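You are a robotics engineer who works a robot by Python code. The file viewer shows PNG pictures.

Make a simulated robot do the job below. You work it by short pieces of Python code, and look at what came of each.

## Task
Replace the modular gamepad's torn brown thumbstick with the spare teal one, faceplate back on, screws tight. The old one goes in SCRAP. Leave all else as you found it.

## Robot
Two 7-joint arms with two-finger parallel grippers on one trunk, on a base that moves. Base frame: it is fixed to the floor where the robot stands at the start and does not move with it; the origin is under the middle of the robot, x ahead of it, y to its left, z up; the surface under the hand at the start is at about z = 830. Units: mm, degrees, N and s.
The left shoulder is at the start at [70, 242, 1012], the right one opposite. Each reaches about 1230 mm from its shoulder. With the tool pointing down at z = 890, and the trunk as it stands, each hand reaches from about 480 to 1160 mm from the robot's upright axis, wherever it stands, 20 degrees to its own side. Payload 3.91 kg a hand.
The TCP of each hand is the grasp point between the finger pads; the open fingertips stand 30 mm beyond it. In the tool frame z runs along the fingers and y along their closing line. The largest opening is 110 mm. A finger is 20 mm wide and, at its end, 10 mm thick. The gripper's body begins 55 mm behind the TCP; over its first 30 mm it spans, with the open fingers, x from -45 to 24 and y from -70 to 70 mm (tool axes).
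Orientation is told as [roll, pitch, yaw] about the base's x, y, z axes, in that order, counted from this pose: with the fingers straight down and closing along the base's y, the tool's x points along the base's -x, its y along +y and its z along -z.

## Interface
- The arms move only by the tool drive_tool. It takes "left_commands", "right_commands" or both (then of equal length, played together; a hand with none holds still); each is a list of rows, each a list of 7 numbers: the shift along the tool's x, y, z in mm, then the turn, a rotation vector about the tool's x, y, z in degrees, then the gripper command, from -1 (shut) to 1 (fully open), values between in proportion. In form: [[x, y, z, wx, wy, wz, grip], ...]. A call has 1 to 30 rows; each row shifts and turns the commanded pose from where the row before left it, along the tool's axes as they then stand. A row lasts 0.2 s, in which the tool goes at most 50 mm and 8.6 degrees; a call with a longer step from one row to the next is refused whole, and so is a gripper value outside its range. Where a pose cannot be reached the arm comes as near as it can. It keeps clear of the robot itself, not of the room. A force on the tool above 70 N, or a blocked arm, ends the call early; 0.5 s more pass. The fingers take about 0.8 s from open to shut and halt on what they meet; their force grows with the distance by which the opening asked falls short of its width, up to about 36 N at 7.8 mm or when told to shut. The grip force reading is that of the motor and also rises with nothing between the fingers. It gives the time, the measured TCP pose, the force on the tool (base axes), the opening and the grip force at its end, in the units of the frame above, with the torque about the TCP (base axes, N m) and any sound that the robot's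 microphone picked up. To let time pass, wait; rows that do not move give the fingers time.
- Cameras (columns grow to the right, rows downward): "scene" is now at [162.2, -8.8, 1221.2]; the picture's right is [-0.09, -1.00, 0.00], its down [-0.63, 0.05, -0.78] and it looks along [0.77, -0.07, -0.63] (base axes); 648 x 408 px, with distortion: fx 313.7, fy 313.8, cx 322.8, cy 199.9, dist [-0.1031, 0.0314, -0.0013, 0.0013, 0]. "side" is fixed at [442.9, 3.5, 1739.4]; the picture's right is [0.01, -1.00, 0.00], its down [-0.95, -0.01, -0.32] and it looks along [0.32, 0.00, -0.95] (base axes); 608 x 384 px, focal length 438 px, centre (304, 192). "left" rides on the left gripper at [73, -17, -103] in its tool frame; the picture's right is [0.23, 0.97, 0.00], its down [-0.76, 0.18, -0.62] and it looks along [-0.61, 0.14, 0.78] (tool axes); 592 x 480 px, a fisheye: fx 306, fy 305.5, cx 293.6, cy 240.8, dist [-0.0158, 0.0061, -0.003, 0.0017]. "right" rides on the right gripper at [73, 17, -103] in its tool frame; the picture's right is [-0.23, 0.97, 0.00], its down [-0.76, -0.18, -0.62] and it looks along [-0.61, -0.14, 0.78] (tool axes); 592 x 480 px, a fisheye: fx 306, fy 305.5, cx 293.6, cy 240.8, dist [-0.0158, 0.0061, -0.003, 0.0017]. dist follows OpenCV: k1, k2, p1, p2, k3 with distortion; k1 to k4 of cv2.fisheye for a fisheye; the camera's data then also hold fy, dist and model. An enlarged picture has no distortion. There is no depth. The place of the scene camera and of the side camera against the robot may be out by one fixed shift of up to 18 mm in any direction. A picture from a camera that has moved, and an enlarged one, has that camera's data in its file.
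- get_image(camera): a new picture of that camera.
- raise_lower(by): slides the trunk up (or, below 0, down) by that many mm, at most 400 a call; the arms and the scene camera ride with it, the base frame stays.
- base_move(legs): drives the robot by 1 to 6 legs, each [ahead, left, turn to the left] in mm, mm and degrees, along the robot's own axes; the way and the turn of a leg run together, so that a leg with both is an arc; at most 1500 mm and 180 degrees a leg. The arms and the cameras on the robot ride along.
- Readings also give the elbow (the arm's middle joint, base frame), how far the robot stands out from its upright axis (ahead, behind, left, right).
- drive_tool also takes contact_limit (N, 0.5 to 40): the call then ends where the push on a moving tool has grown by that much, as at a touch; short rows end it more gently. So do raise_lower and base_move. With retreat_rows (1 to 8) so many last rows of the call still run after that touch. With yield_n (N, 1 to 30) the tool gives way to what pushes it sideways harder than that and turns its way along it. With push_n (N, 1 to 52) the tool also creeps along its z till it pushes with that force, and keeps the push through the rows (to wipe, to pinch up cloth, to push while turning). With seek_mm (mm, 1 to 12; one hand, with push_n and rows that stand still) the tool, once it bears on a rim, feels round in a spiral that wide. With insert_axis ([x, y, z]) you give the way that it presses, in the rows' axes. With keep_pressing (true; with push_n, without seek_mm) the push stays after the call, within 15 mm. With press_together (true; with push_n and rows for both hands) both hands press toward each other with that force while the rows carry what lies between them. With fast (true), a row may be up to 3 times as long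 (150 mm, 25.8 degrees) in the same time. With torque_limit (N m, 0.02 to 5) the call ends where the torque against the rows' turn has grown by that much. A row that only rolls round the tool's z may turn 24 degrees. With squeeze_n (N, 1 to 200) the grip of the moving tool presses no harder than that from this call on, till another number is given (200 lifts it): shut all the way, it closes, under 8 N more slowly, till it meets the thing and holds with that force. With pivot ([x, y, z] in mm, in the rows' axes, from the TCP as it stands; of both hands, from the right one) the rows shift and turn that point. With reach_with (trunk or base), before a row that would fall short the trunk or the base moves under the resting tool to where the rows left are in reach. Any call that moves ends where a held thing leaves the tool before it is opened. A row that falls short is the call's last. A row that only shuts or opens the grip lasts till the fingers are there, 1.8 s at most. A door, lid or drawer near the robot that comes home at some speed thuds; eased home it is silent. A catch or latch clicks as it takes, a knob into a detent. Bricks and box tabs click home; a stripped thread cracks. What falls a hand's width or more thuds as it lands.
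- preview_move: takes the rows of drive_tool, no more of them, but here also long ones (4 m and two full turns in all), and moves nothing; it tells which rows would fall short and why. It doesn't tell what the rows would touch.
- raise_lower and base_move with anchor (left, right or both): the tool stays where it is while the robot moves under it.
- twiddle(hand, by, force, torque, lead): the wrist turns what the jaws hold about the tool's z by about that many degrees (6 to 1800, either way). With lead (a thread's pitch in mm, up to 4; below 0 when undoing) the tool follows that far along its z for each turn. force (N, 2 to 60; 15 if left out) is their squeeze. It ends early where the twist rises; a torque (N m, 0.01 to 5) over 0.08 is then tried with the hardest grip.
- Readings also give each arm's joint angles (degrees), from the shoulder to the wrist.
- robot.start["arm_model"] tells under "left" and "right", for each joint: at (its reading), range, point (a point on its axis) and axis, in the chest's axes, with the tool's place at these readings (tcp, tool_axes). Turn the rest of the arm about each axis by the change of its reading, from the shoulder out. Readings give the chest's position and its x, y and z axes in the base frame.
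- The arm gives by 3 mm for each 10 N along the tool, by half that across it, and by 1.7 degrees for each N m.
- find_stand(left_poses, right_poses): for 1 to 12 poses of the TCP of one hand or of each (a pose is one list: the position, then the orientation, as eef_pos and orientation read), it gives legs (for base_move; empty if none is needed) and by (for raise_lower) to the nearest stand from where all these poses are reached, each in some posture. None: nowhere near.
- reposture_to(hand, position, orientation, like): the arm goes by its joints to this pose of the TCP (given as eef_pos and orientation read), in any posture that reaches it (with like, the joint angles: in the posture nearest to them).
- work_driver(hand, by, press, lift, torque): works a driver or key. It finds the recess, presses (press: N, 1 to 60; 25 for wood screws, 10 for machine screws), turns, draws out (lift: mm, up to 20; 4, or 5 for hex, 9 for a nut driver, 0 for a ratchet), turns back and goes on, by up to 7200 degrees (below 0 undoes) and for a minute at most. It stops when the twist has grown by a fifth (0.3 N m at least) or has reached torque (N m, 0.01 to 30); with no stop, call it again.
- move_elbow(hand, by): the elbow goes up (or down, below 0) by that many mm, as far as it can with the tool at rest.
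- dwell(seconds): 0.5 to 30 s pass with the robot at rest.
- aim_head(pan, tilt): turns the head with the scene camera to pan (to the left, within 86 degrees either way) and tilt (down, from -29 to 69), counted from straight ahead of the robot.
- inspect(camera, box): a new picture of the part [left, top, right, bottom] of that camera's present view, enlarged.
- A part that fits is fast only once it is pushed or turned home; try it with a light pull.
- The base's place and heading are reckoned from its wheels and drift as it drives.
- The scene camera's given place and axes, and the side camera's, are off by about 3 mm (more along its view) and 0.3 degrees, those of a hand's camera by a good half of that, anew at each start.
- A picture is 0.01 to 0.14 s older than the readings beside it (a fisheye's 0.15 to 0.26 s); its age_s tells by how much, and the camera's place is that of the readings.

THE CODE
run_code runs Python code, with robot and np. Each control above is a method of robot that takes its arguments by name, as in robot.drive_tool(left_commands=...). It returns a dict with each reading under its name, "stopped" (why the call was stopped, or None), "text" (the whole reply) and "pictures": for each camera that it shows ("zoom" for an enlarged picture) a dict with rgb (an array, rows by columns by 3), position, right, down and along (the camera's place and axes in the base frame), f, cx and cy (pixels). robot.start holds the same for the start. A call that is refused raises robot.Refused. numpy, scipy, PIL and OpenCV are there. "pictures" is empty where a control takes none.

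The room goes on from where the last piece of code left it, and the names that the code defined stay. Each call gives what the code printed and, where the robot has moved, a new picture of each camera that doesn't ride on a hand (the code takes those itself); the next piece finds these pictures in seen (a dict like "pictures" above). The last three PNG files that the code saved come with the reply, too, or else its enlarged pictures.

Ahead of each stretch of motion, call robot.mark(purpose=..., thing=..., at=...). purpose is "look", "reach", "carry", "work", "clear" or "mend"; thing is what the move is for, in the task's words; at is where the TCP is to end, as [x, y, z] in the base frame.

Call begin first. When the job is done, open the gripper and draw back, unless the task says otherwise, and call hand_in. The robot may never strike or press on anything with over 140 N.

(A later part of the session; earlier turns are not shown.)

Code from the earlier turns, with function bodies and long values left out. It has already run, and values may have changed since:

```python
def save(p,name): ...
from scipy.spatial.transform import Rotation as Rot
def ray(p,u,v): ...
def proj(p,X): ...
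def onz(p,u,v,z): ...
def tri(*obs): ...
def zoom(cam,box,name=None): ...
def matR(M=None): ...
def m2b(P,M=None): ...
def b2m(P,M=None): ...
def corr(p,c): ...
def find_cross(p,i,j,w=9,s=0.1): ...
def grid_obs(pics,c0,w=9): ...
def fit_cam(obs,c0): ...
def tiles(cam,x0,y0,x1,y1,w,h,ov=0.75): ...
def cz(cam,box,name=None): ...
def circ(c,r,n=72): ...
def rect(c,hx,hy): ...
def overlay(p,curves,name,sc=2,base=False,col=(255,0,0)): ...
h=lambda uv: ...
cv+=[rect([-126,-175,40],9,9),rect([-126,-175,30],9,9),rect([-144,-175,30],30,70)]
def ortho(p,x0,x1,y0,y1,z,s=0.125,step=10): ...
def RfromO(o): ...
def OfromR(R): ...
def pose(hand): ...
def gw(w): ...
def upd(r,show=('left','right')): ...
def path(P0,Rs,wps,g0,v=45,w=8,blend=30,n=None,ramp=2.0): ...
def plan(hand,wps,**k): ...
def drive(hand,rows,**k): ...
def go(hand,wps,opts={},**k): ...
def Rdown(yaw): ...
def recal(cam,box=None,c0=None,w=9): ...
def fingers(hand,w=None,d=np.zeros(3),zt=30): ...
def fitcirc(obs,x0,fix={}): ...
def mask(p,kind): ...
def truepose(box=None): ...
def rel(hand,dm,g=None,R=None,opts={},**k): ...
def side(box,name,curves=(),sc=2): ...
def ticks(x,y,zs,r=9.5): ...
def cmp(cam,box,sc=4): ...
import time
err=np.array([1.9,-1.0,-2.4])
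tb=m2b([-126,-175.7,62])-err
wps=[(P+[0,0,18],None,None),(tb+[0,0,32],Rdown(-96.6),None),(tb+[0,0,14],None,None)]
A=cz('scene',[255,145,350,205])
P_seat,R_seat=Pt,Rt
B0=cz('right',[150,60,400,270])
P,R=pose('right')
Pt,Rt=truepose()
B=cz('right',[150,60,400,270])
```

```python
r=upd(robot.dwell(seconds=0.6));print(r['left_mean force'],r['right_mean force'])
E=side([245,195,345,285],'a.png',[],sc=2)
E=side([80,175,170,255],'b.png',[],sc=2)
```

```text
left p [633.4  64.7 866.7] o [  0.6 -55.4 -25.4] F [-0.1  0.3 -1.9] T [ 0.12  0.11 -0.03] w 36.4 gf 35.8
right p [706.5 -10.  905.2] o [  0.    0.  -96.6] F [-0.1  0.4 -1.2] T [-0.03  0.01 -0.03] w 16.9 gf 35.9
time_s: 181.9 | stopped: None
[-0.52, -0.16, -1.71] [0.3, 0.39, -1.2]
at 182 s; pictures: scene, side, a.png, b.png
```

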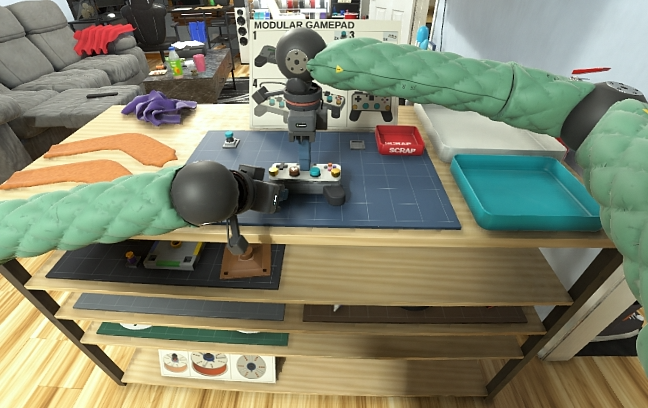

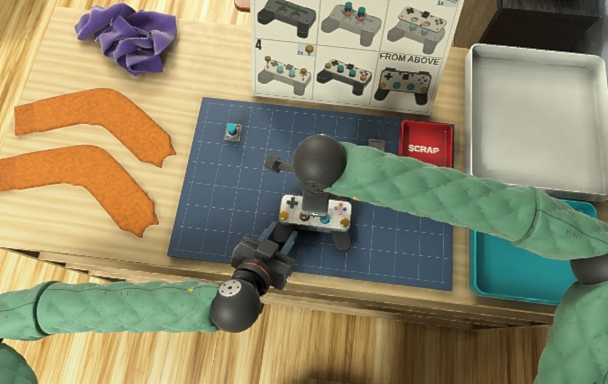

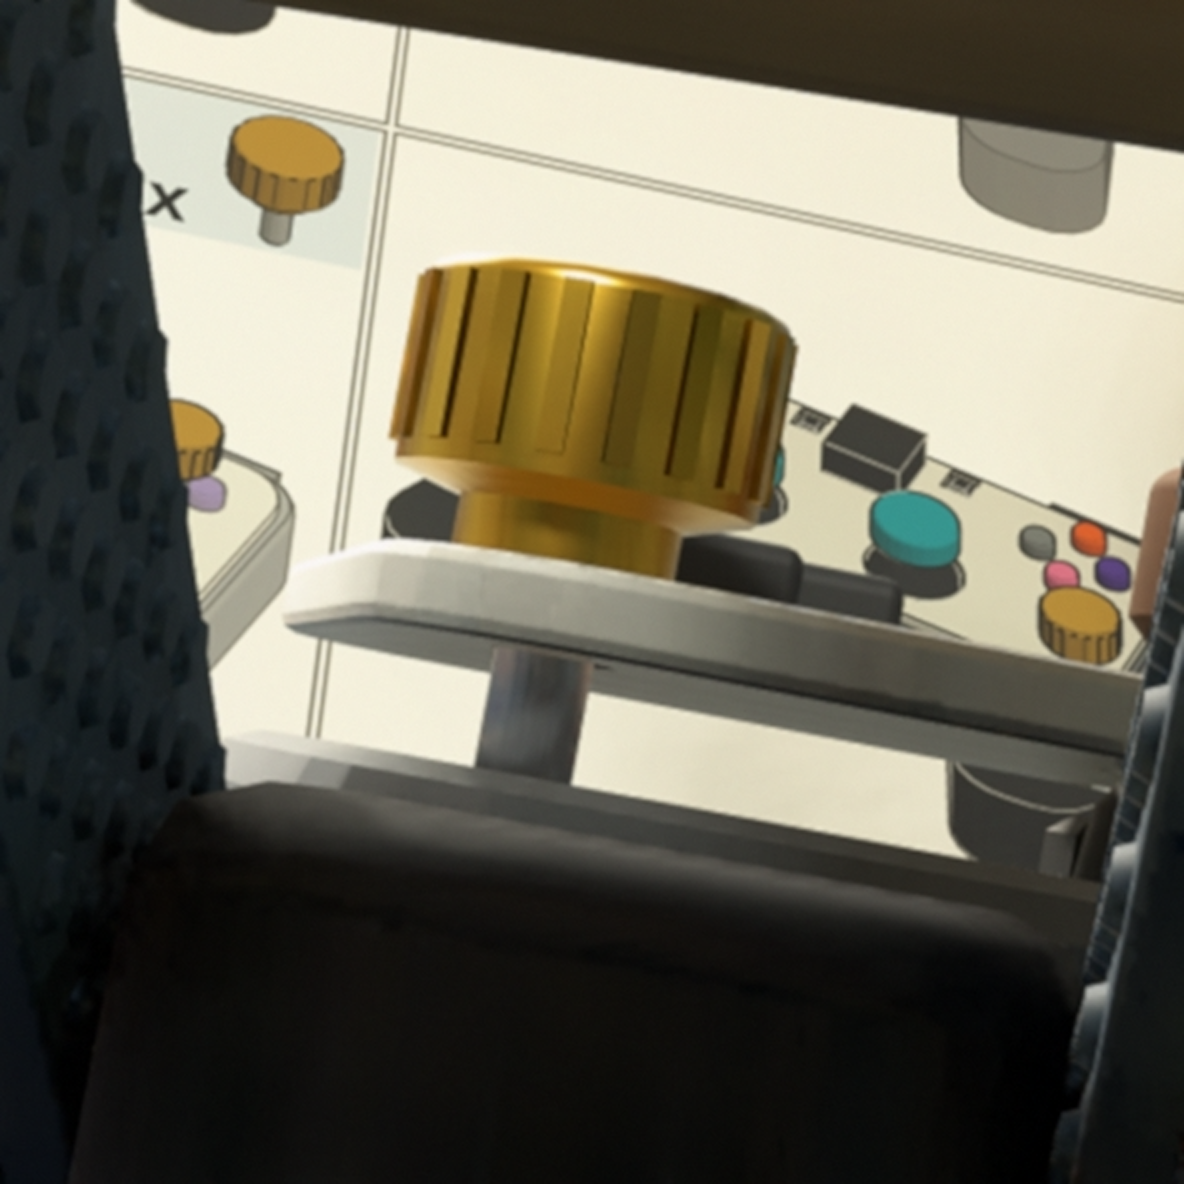

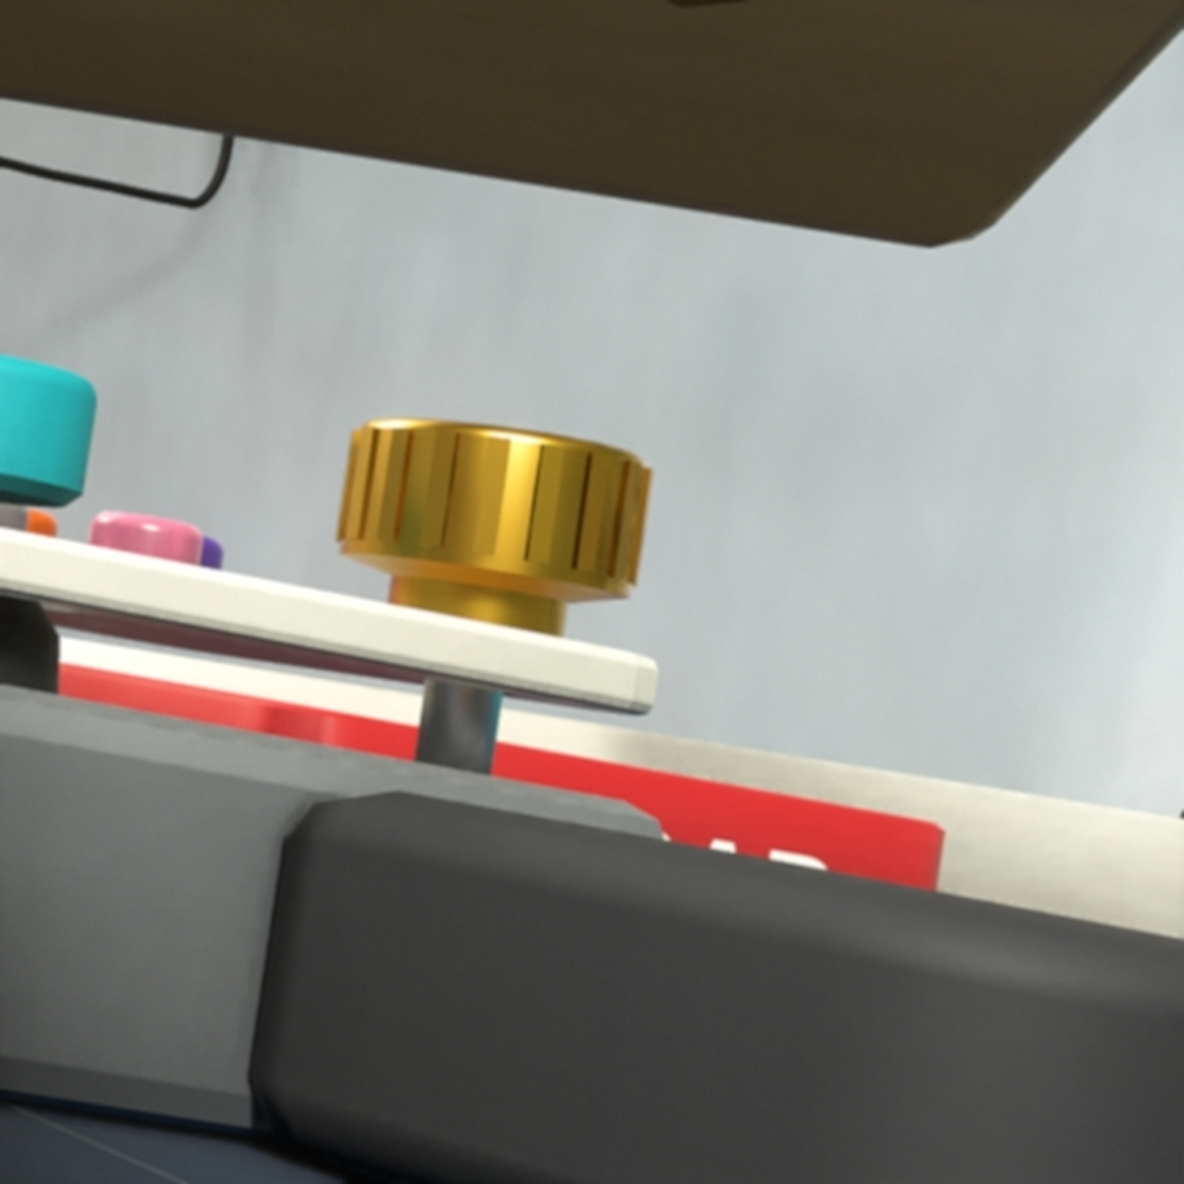

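```python
Pt,Rt=truepose();print(b2m(P_seat+30*R_seat[:,2]))
B=cz('right',[170,140,300,250],'a.png')
recal('scene');A=cz('scene',[275,155,335,195]);overlay(A,[],'b.png')
E=side([140,195,215,265],'c.png',[],sc=1)
```

```text
right 25 [ 1.54  0.91 -1.76  0.16 -0.05 -0.06] 0.043
true TCP (mat) [-126.56 -175.3    67.14] tip [-126.51 -175.31   37.14] err [ 0.63 -0.59 -3.06] o [  0.09  -0.02 -96.63]
[-126.24 -174.62   30.77]
scene 42 [-10.98   9.91   2.01  -0.04  -0.42   0.01] 0.075
at 182 s; pictures: a.png, b.png, c.png
```

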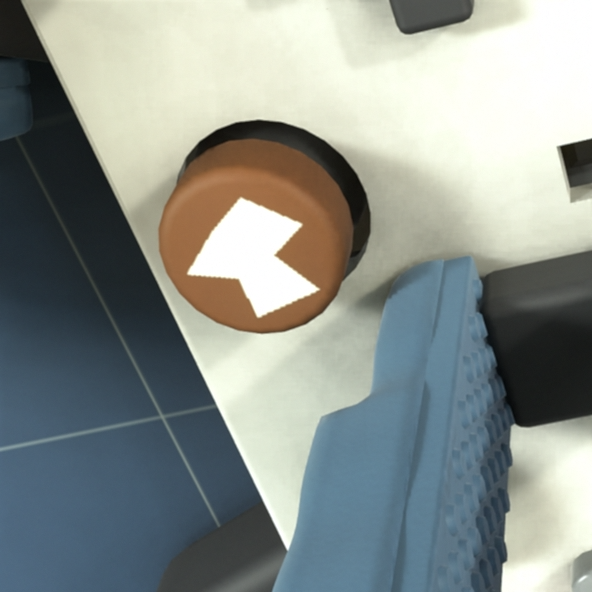

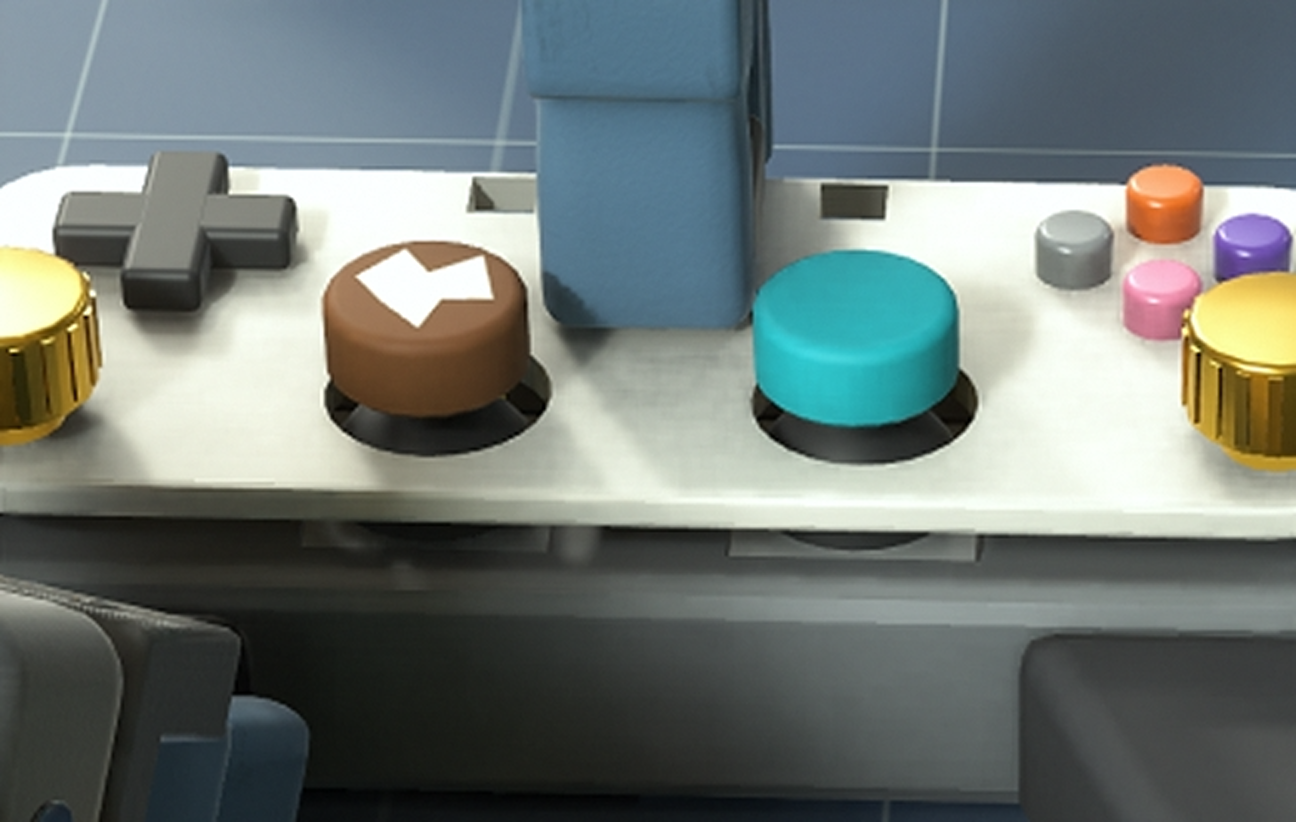

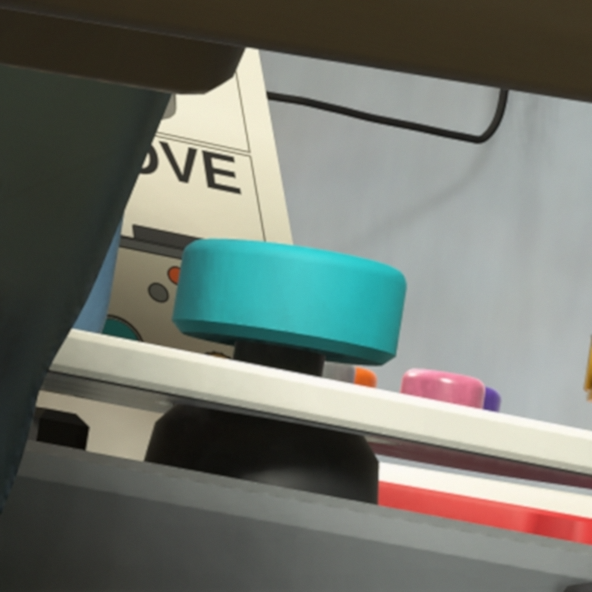

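```python
P,R=pose('right')
def trow(dm,g,R=None,rot=(0,0,0)):
    R=pose('right')[1] if R is None else R
    return [*map(float,R.T@matR()@np.array(dm,float)),*map(float,R.T@matR()@np.array(rot,float)),float(g)]
rows=[trow([0.3,0.7,1.5],-1),trow([0,0,2.5],-1)]+[trow([0,0,4],-1)]*6
drive('right',rows,contact_limit=4)
time.sleep(0.3)
Pt,Rt=truepose()
E=side([90,170,350,290],'a.png',[],sc=2)
recal('scene');A=cz('scene',[255,140,350,200]);overlay(A,[],'b.png')
```

```text
left p [633.4  64.6 866.8] o [  0.6 -55.4 -25.4] F [-1.  -0.1 -1.6] T [ 0.12  0.08 -0.04] w 36.4 gf 36.1
right p [706.9  -8.9 931.6] o [  0.    0.  -96.6] F [ 0.9  0.3 -0.5] T [ 0.04 -0.04 -0.01] w 16.9 gf 35.8
time_s: 183.9 | right joints allow a turn about the tool's z of: [180.0, -160.0] | stopped: None
right 29 [ 1.64  1.78 -2.99  0.14 -0.03 -0.06] 0.049
true TCP (mat) [-126.   -174.39   93.86] tip [-125.96 -174.41   63.86] err [ 0.89 -0.85 -2.74] o [  0.07  -0.05 -96.63]
scene 37 [-11.03   9.84   1.99  -0.03  -0.43   0.02] 0.069
at 184 s; pictures: scene, side, a.png, b.png
```

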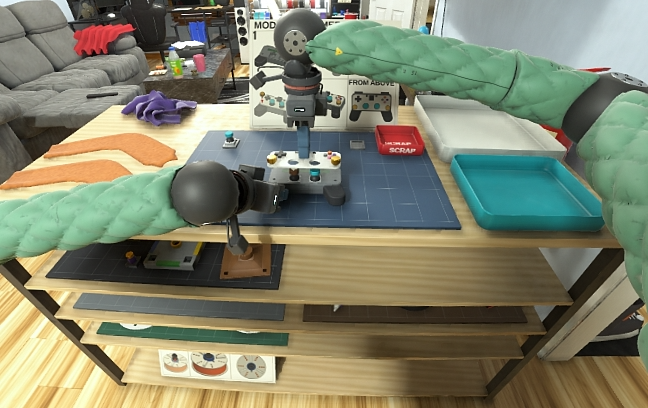

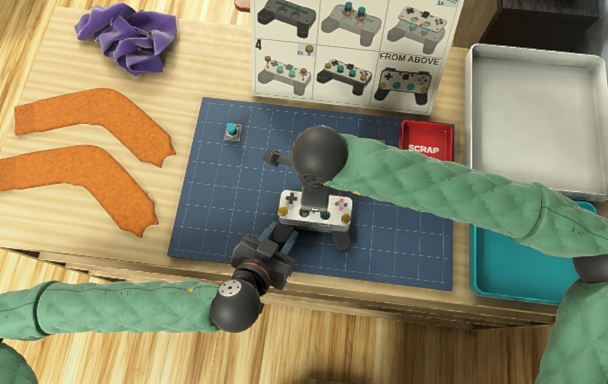

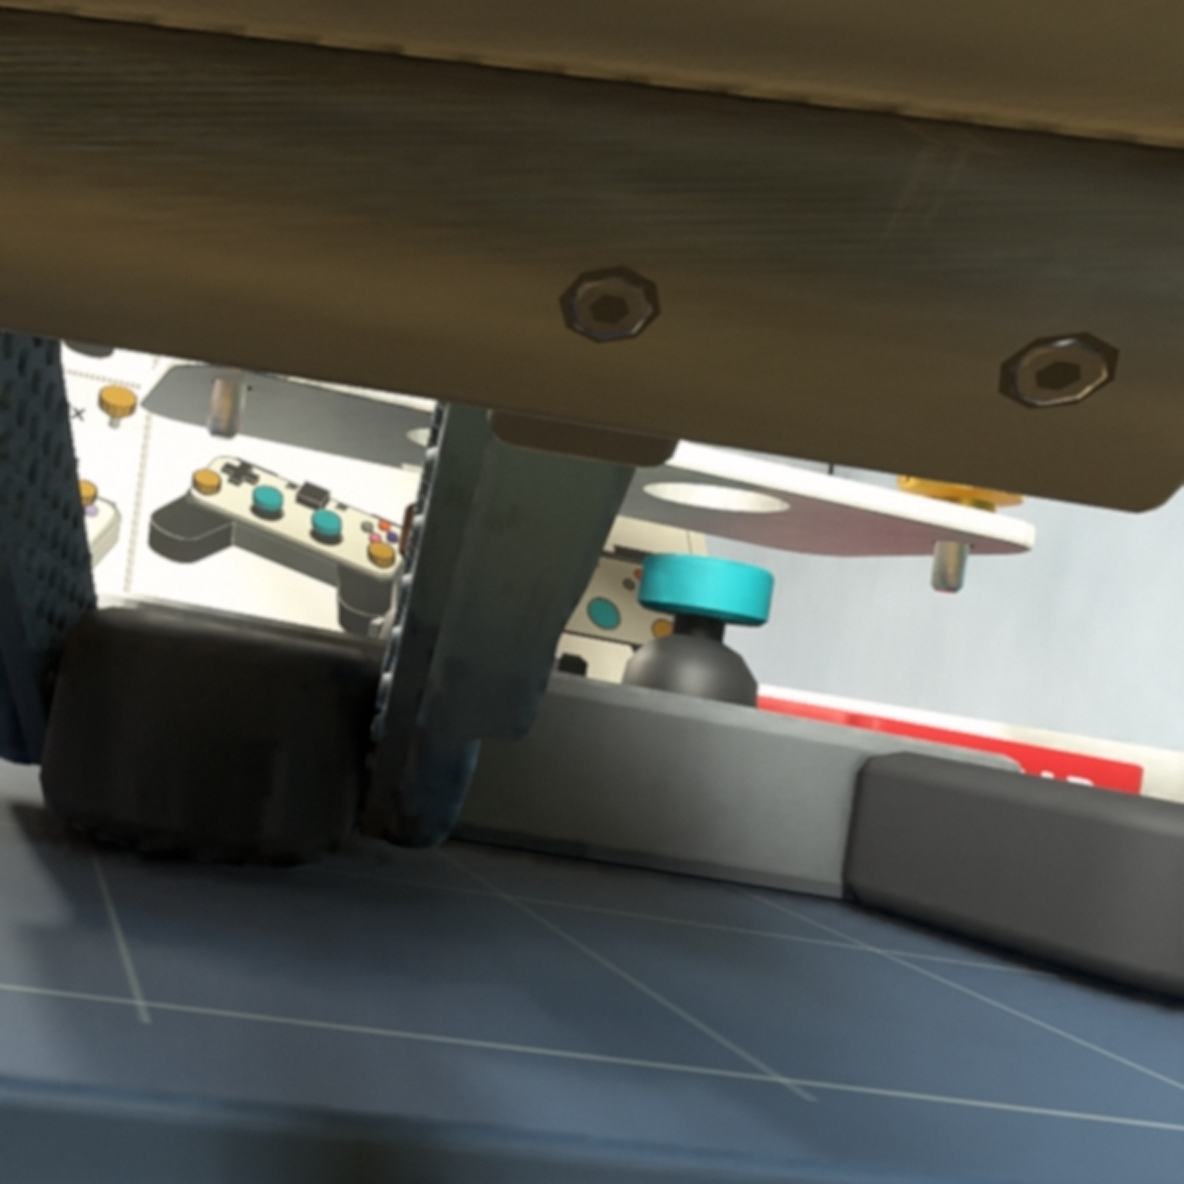

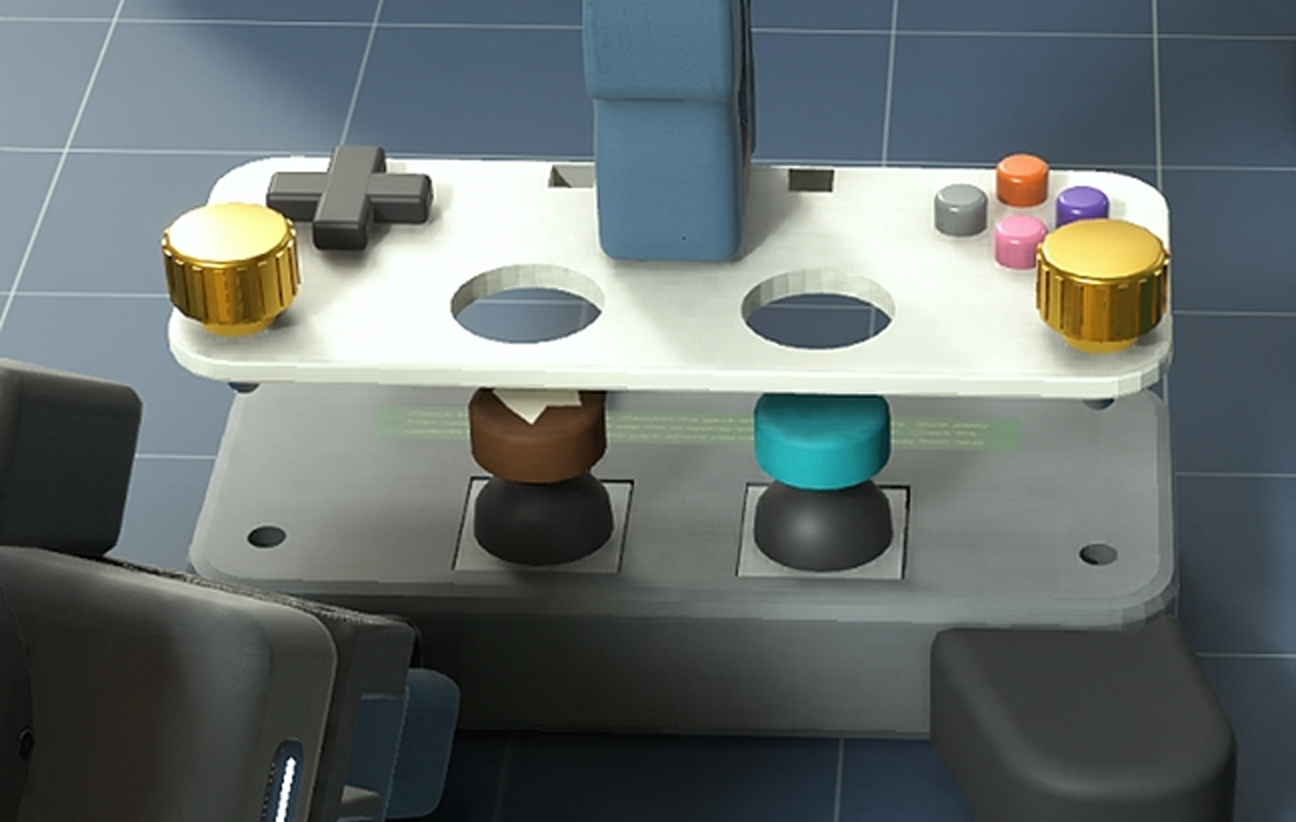

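```python
P,R=pose('right');err=np.array([1.3,-0.7,-2.7])
def tcp(tipm): return m2b(np.array(tipm,float)+[0,0,30])-err
wps=[(tcp([-79.5,-204.5,73]),Rdown(-69.6),None),(tcp([29,-276,55]),Rdown(-6.6),None),(tcp([29,-276,19]),None,None)]
rows,PP,RM=plan('right',wps,blend=[40,20],v=25,w=7)
print(len(rows),robot.preview_move(right_commands=rows)['text'])
drive('right',rows)
time.sleep(0.3)
Pt,Rt=truepose()
recal('scene');A=cz('scene',[320,112,400,170]);overlay(A,[rect([30,-295,6],20.5,17.5)],'a.png')
B=cz('right',[120,0,420,280]);overlay(B,[rect([30,-295,6],20.5,17.5)],'b.png',sc=1)
D=cz('side',[270,185,360,245]);overlay(D,[],'c.png')
```

```text
17 every row is in reach
left p [633.4  64.3 866.9] o [  0.6 -55.4 -25.4] F [-1.2 -0.3 -2.3] T [ 0.09  0.08 -0.02] w 36.4 gf 36.2
right p [ 846.9 -127.4  889.3] o [ 0.  -0.3 -6.7] F [-0.5  1.  -1.2] T [ 0.04 -0.03 -0.02] w 16.9 gf 35.9
time_s: 187.6 | right joints allow a turn about the tool's z of: [290.0, -50.0] | stopped: None
right 19 [-0.56 -1.15  2.08  0.08  0.06  0.01] 0.043
true TCP (mat) [  28.44 -276.87   54.19] tip [  28.66 -276.8    24.19] err [ 2.53 -1.91 -0.11] o [ 0.13 -0.41 -6.66]
scene 44 [-11.09   9.86   1.96  -0.03  -0.43   0.02] 0.072
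at 188 s; pictures: scene, side, a.png, b.png, c.png
```

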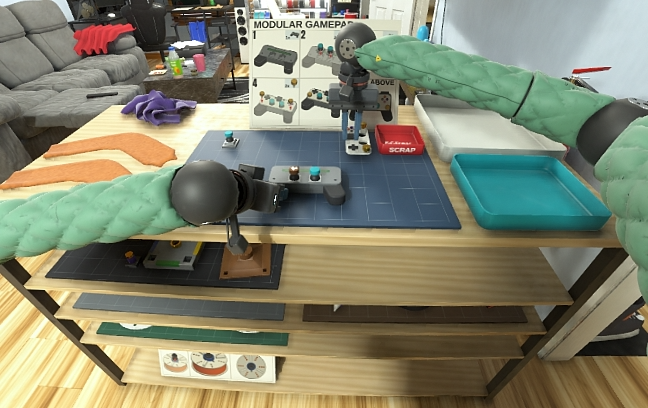

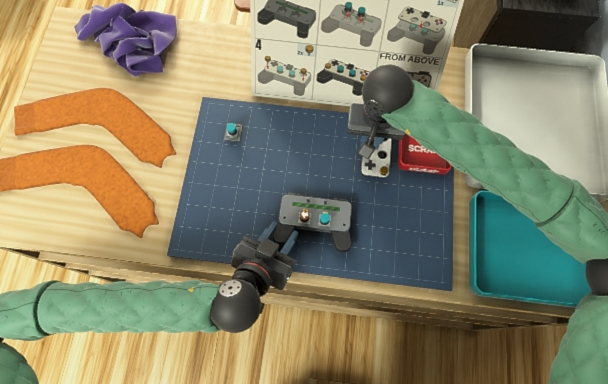

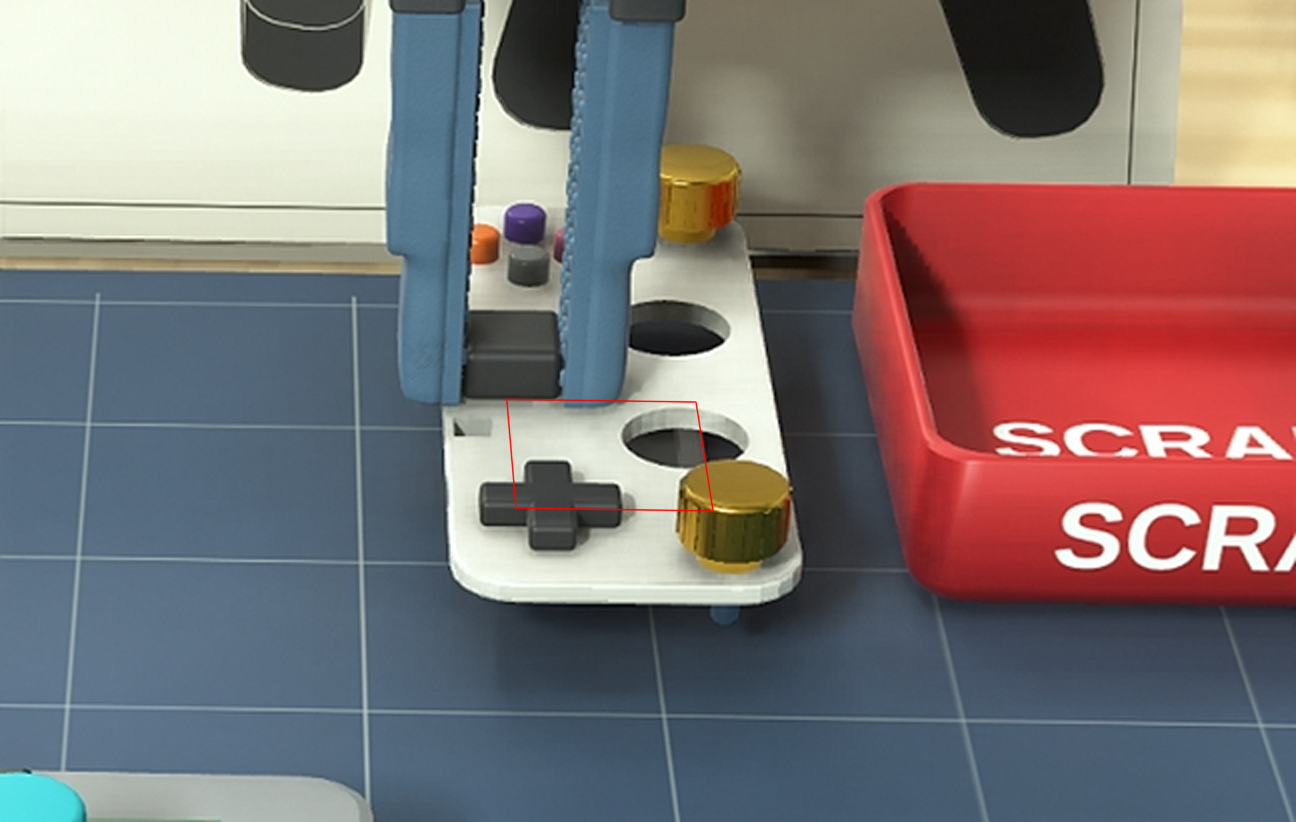

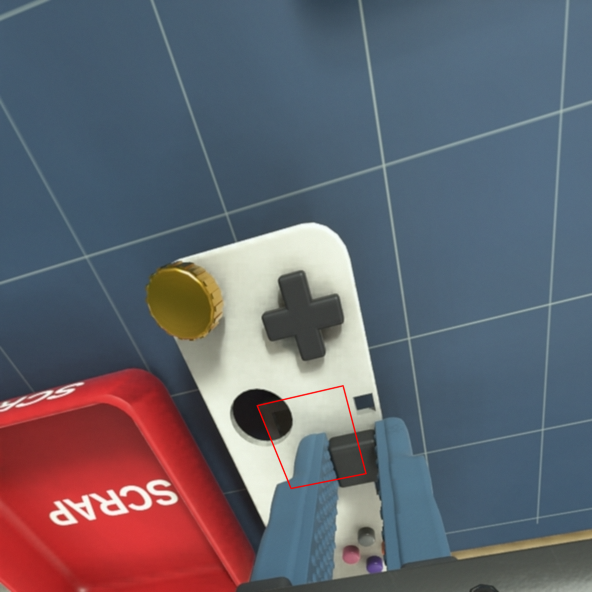

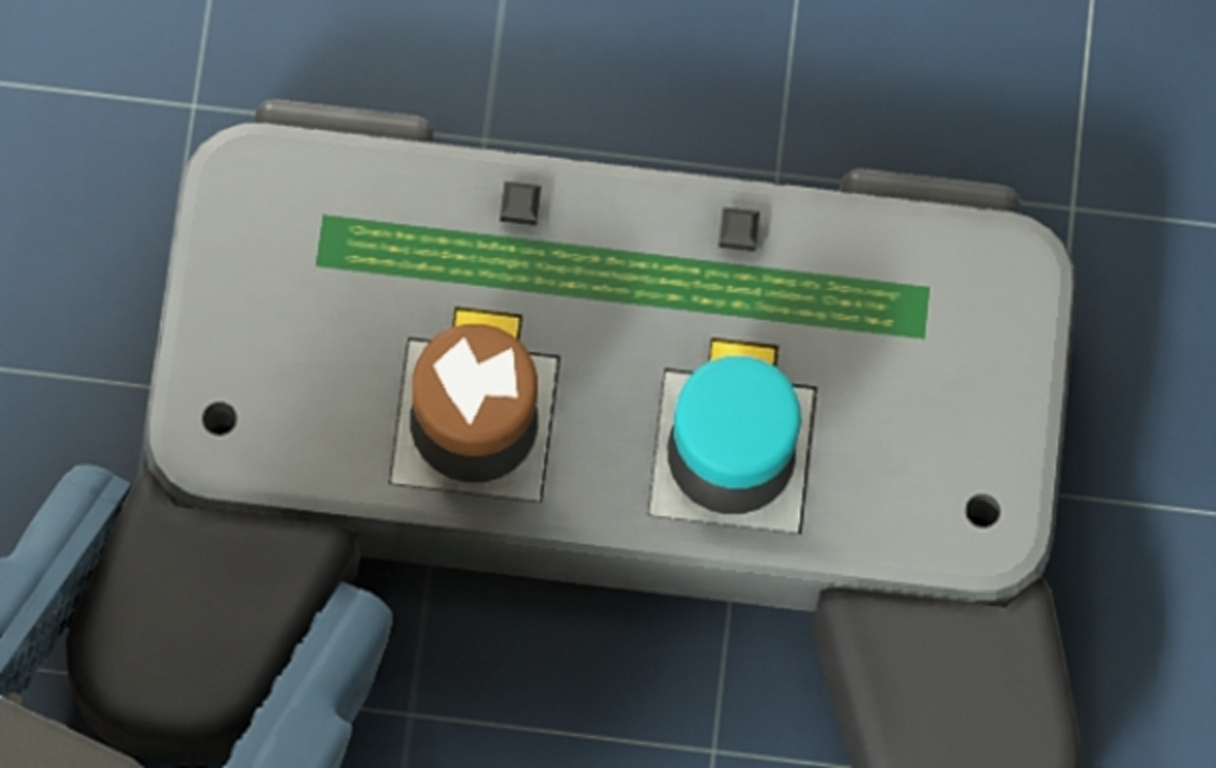

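```python
rows=[trow([0.2,0.4,-4],-1,rot=(0,0.15,0))]*2+[trow([0,0,-2.5],-1)]+[trow([0,0,-1.2],-1)]*5
drive('right',rows,contact_limit=2.5)
time.sleep(0.3)
Pt,Rt=truepose(); P_nest,R_nest=Pt,Rt; P_nest_read=pose('right')[0]
recal('scene');A=cz('scene',[320,112,400,170]);overlay(A,[rect([30,-295,6],20.5,17.5)],'a.png')
zoom('side',[290,198,342,214],'b.png');
```

```text
left p [633.3  64.3 866.7] o [  0.4 -55.3 -25.4] F [-0.8  0.8 -1.9] T [0.01 0.03 0.02] w 36.4 gf 36.2
right p [ 849.5 -128.   878.1] o [ 0.   0.3 -6.7] F [-0.1  0.3  0. ] T [-0.01 -0.01  0.02] w 16.9 gf 36.4
time_s: 189.2 | right joints allow a turn about the tool's z of: [290.0, -50.0] | stopped in row 5 (right hand): the force on the tool changed by as much as was asked; the commanded pose now lies on the row's line, as far along as the tool got | stopped: stopped in row 5 (right hand): the force on the tool changed by as much as was asked; the commanded pose now lies on the row's line, as far along as the tool got
right 22 [ 0.16  0.33 -0.91  0.17  0.12 -0.03] 0.061
true TCP (mat) [  29.13 -275.77   41.2 ] tip [  29.   -275.66   11.2 ] err [ 0.74 -0.29 -1.9 ] o [ 0.22  0.26 -6.7 ]
scene 43 [-11.03   9.85   2.03  -0.04  -0.43   0.02] 0.072
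at 189 s; pictures: scene, side, a.png, b.png
```

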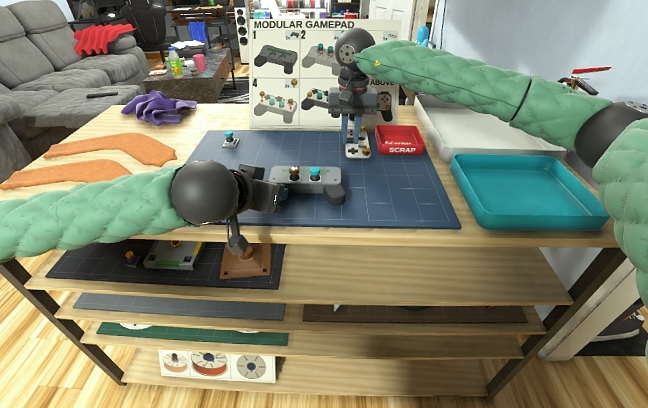

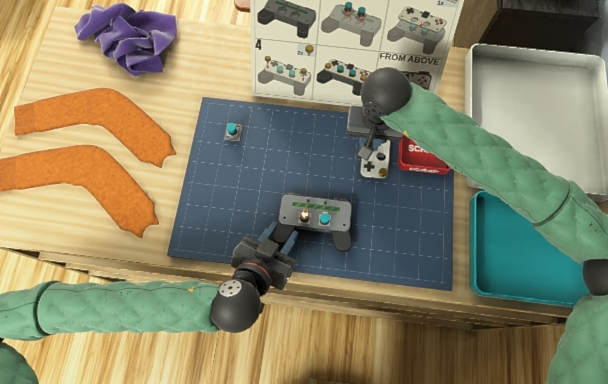

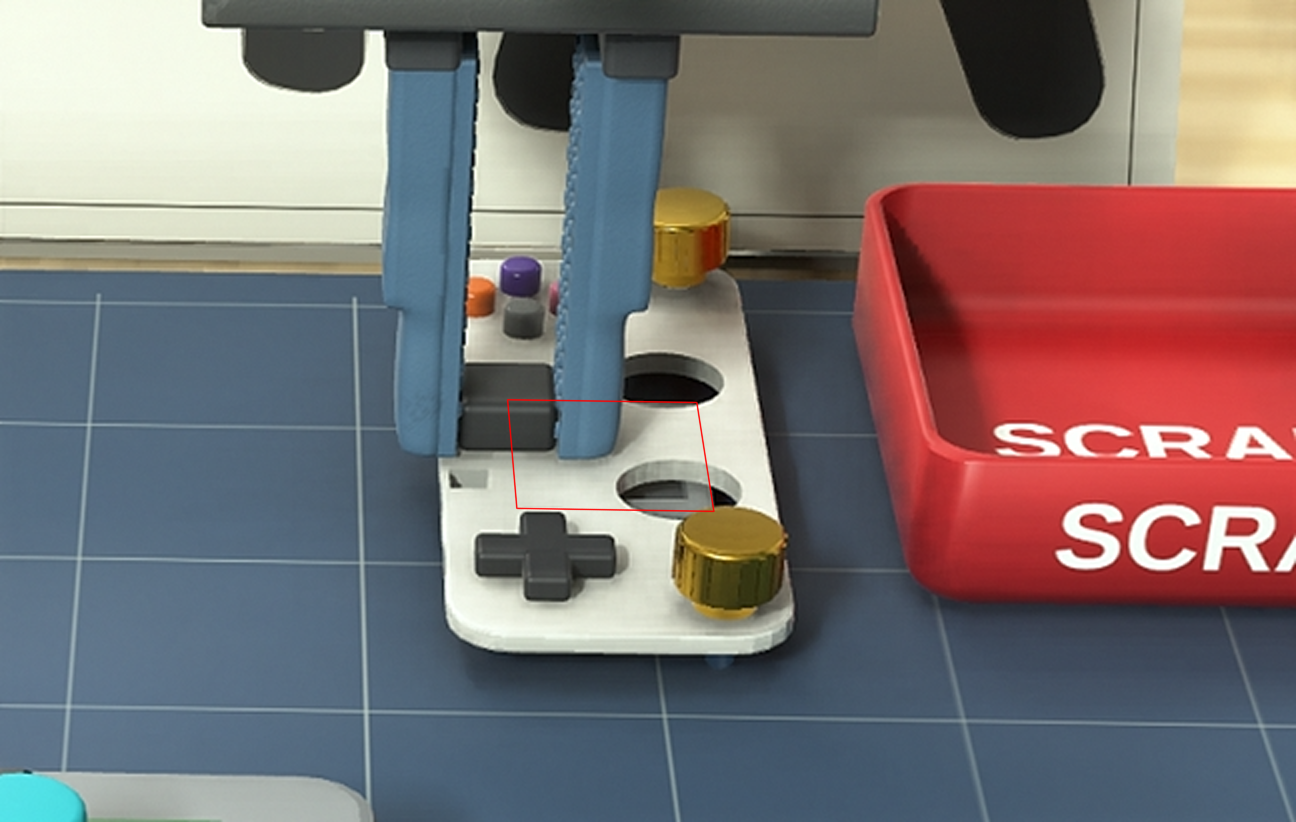

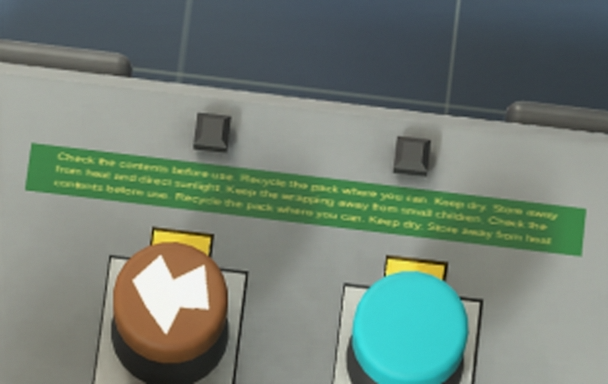

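```python
P,R=pose('right')
robot.mark(purpose='clear',thing='faceplate',at=list(map(float,P+[0,0,30])))
drive('right',[trow([0,0,-0.7],-1),[0,0,0,0,0,0,gw(27)]])
time.sleep(0.3)
A=cz('scene',[320,112,400,170]);overlay(A,[],'a.png',sc=1)
P,R=pose('right');err=np.array([1.5,-0.9,-2.4])
robot.mark(purpose='reach',thing='torn brown thumbstick',at=list(map(float,tcp([-156,-154.6,37]))))
wps=[(P+[0,0,50],None,None),(tcp([-156,-154.6,80]),Rdown(-6.6),gw(30)),(tcp([-156,-154.6,53]),None,None)]
go('right',wps,blend=[30,20],v=40)
time.sleep(0.3)
Pt,Rt=truepose()
def body(dx=0,dy=0,th=0,z=27):
    c=[]
    for s in(1,-1):
        c+=[circ([-5,62*s,z],2.8),rect([0,21*s,z],12.3,12.3),rect([15.3,21*s,z],3,5.3),rect([37,18*s,z],3,3),circ([0,21*s,z+20.5],9.8)]
    Rz=Rot.from_euler('z',th,degrees=True).as_matrix()
    return [q@Rz.T+[-156+dx,-175+dy,0] for q in c]
B=cz('right',[150,110,400,260]);overlay(B,body(0,-0.6),'b.png')
recal('scene');A=cz('scene',[320,112,400,170]);overlay(A,[],'c.png',sc=1)
```

```text
left p [633.4  64.2 866.8] o [  0.5 -55.3 -25.4] F [-0.8  0.3 -0.2] T [-0.03 -0.01  0.02] w 36.4 gf 35.4
right p [ 849.4 -127.9  877.6] o [ 0.   0.4 -6.9] F [-0.6 -0.6  0.3] T [-0.04  0.02 -0.03] w 27.0 gf 0.1
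time_s: 190.2 | right joints allow a turn about the tool's z of: [290.0, -50.0] | stopped: None
left p [633.4  64.5 866.6] o [  0.4 -55.3 -25.4] F [-0.5  0.1 -0.4] T [ 0.01 -0.04  0.01] w 36.4 gf 36.0
right p [675.9  12.3 921.4] o [ 0.  -0.2 -6.3] F [-0.7  0.6  0.3] T [-0.04 -0.01 -0.02] w 29.8 gf 0.1
time_s: 192.7 | right joints allow a turn about the tool's z of: [260.0, -80.0] | stopped: None
right 45 [ 1.04  1.03  1.58 -0.08  0.07 -0.03] 0.058
true TCP (mat) [-156.51 -155.05   86.31] tip [-156.34 -155.06   56.31] err [ 3.81  0.67 -0.09] o [-0.02 -0.33 -6.29]
scene 41 [-10.92   9.88   2.05  -0.03  -0.42   0.01] 0.073
at 193 s; pictures: scene, side, a.png, b.png, c.png
```

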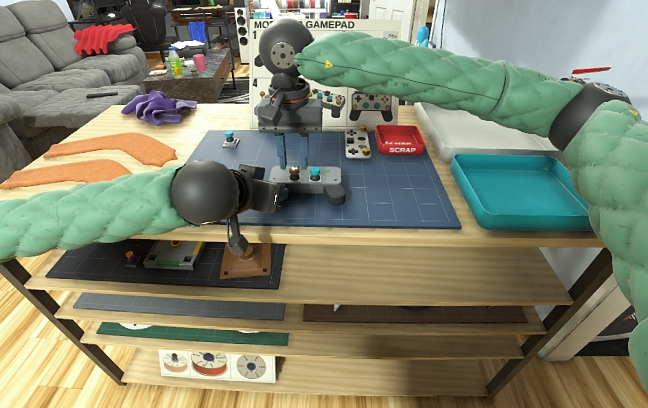

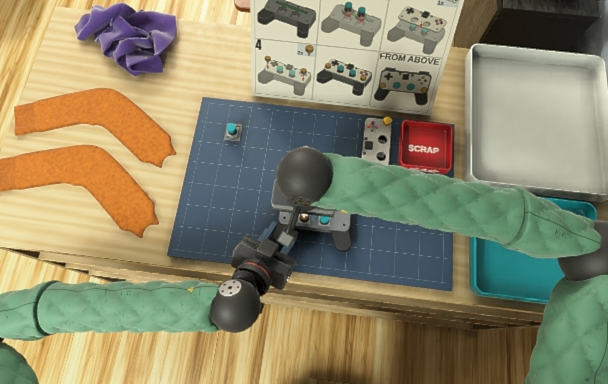

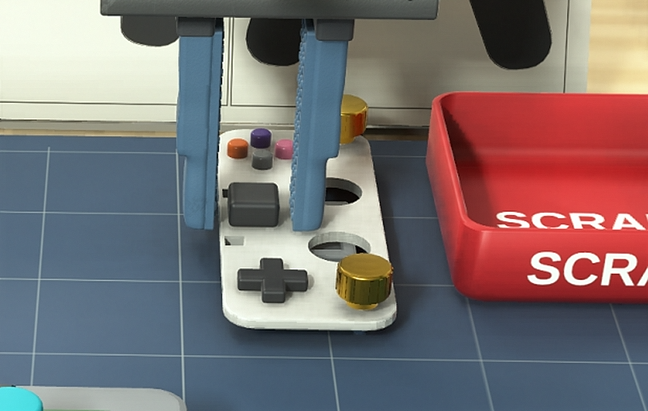

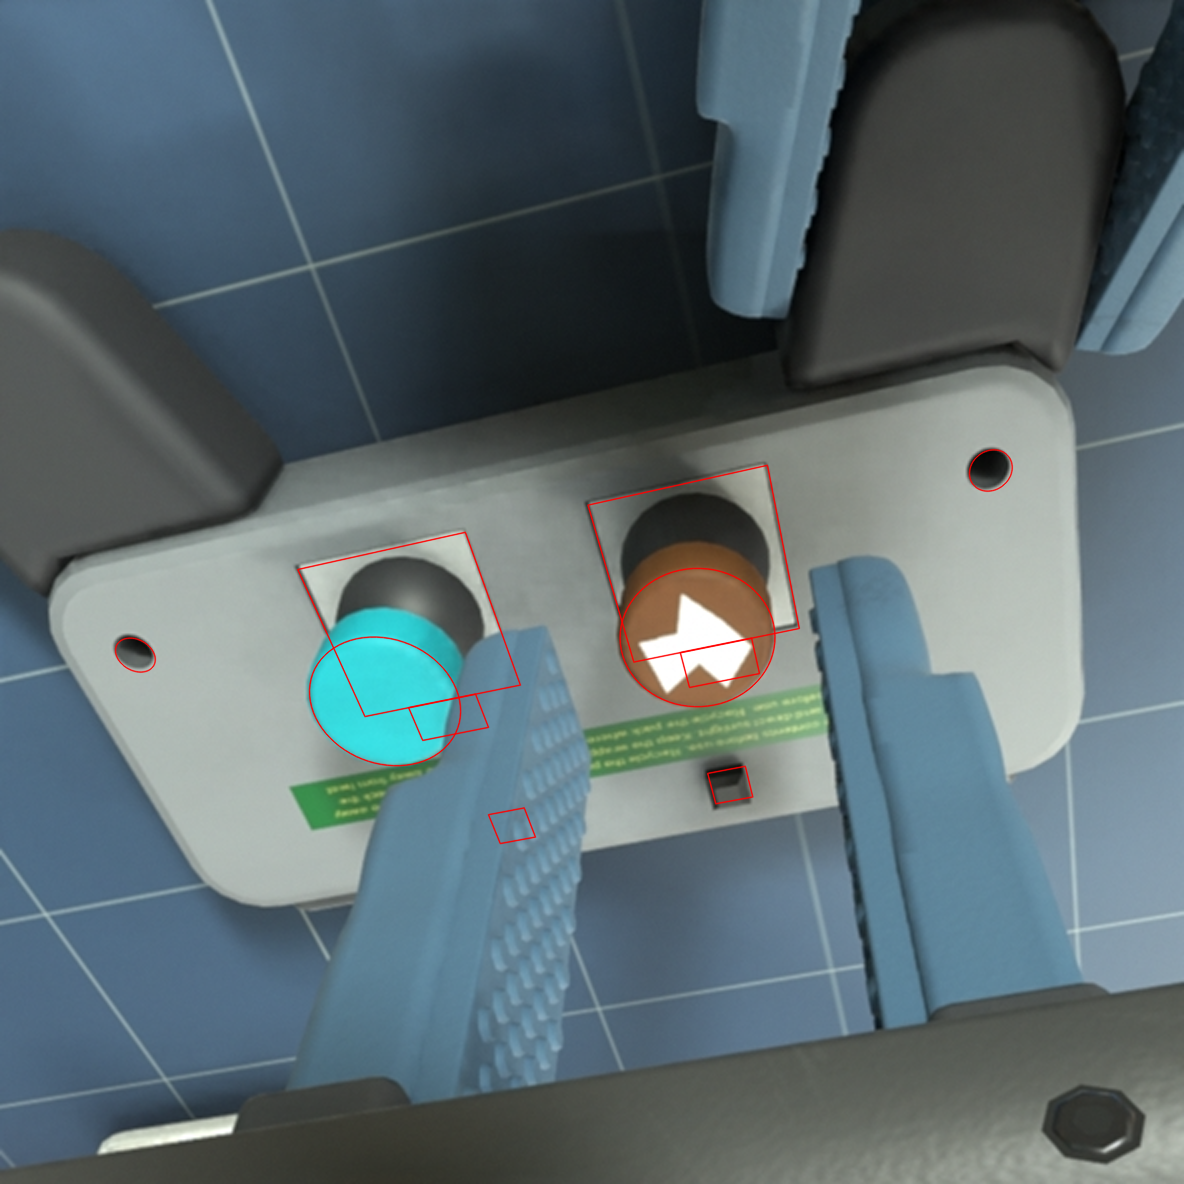

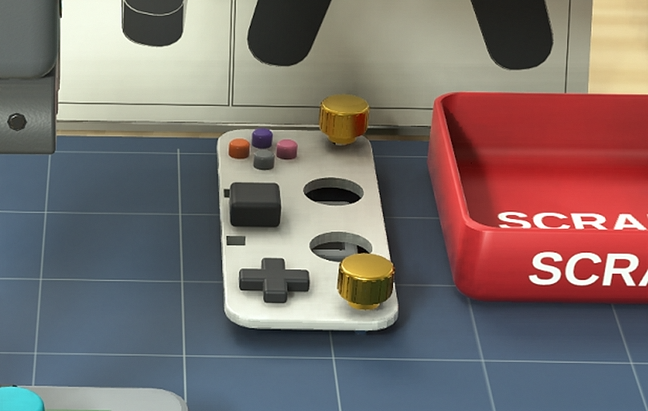

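```python
rel('right',[0.2,0.45,-18.5],gw(29.8),R=Rdown(-6.6),v=12)
drive('right',[[0,0,0,0,0,0,-1]])
Pt,Rt=truepose(); P_sock,R_sock=Pt,Rt; P_sock_read=pose('right')[0]
Bs=cz('right',[230,120,360,240]);overlay(Bs,body(-0.15,-0.6),'a.png')
robot.mark(purpose='carry',thing='torn brown thumbstick (out, into SCRAP)',at=list(map(float,tcp([42,-400,28]))))
drive('right',[trow([0,0,2],-1)]*3+[trow([0,0,4],-1)]*4,contact_limit=14)
Pt,Rt=truepose()
B=cz('right',[230,100,360,240]);overlay(B,body(-0.15,-0.6),'b.png')
recal('scene');A=cz('scene',[255,140,350,200]);overlay(A,body(-0.15,-0.6),'c.png')
```

```text
left p [633.5  64.5 866.6] o [  0.4 -55.3 -25.4] F [ 0.2 -0.3 -0.4] T [0.02 0.03 0.01] w 36.4 gf 35.6
right p [676.4  15.1 902.1] o [ 0.1 -0.2 -6.3] F [-0.4  0.   0. ] T [-0.01  0.03 -0.01] w 29.8 gf 0.0
time_s: 193.7 | right joints allow a turn about the tool's z of: [260.0, -80.0] | stopped: None
left p [633.5  64.5 866.5] o [  0.4 -55.2 -25.4] F [-0.1  1.5 -1.6] T [-0.02  0.03 -0.07] w 36.4 gf 36.1
right p [676.3  15.1 901.9] o [ 0.  -0.1 -6.8] F [-0.1  0.6  0.6] T [0.   0.01 0.  ] w 18.1 gf 36.1
time_s: 194.5 | right joints allow a turn about the tool's z of: [260.0, -80.0] | stopped: None
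right 32 [-0.1   1.15 -1.95  0.01  0.17  0.01] 0.055
true TCP (mat) [-157.82 -154.27   64.68] tip [-157.76 -154.24   34.68] err [ 2.19 -1.21 -2.22] o [ 0.06 -0.12 -6.76]
left p [633.6  64.4 866.6] o [  0.5 -55.2 -25.4] F [-0.1  0.5 -1.2] T [-0.03  0.   -0.05] w 36.4 gf 35.3
right p [676.6  14.9 925.5] o [ 0.  -0.2 -6.8] F [-0.2 -0.5  0. ] T [-0.06  0.02  0.01] w 18.1 gf 36.1
time_s: 196.3 | right joints allow a turn about the tool's z of: [260.0, -80.0] | stopped: None
right 43 [ 0.8   0.88 -2.67  0.06  0.15 -0.02] 0.055
true TCP (mat) [-157.86 -153.82   85.3 ] tip [-157.74 -153.77   55.3 ] err [ 1.91 -0.56 -5.2 ] o [ 0.1  -0.23 -6.79]
scene 39 [-11.05   9.89   2.01  -0.03  -0.43   0.01] 0.073
at 196 s; pictures: scene, side, a.png, b.png, c.png
```

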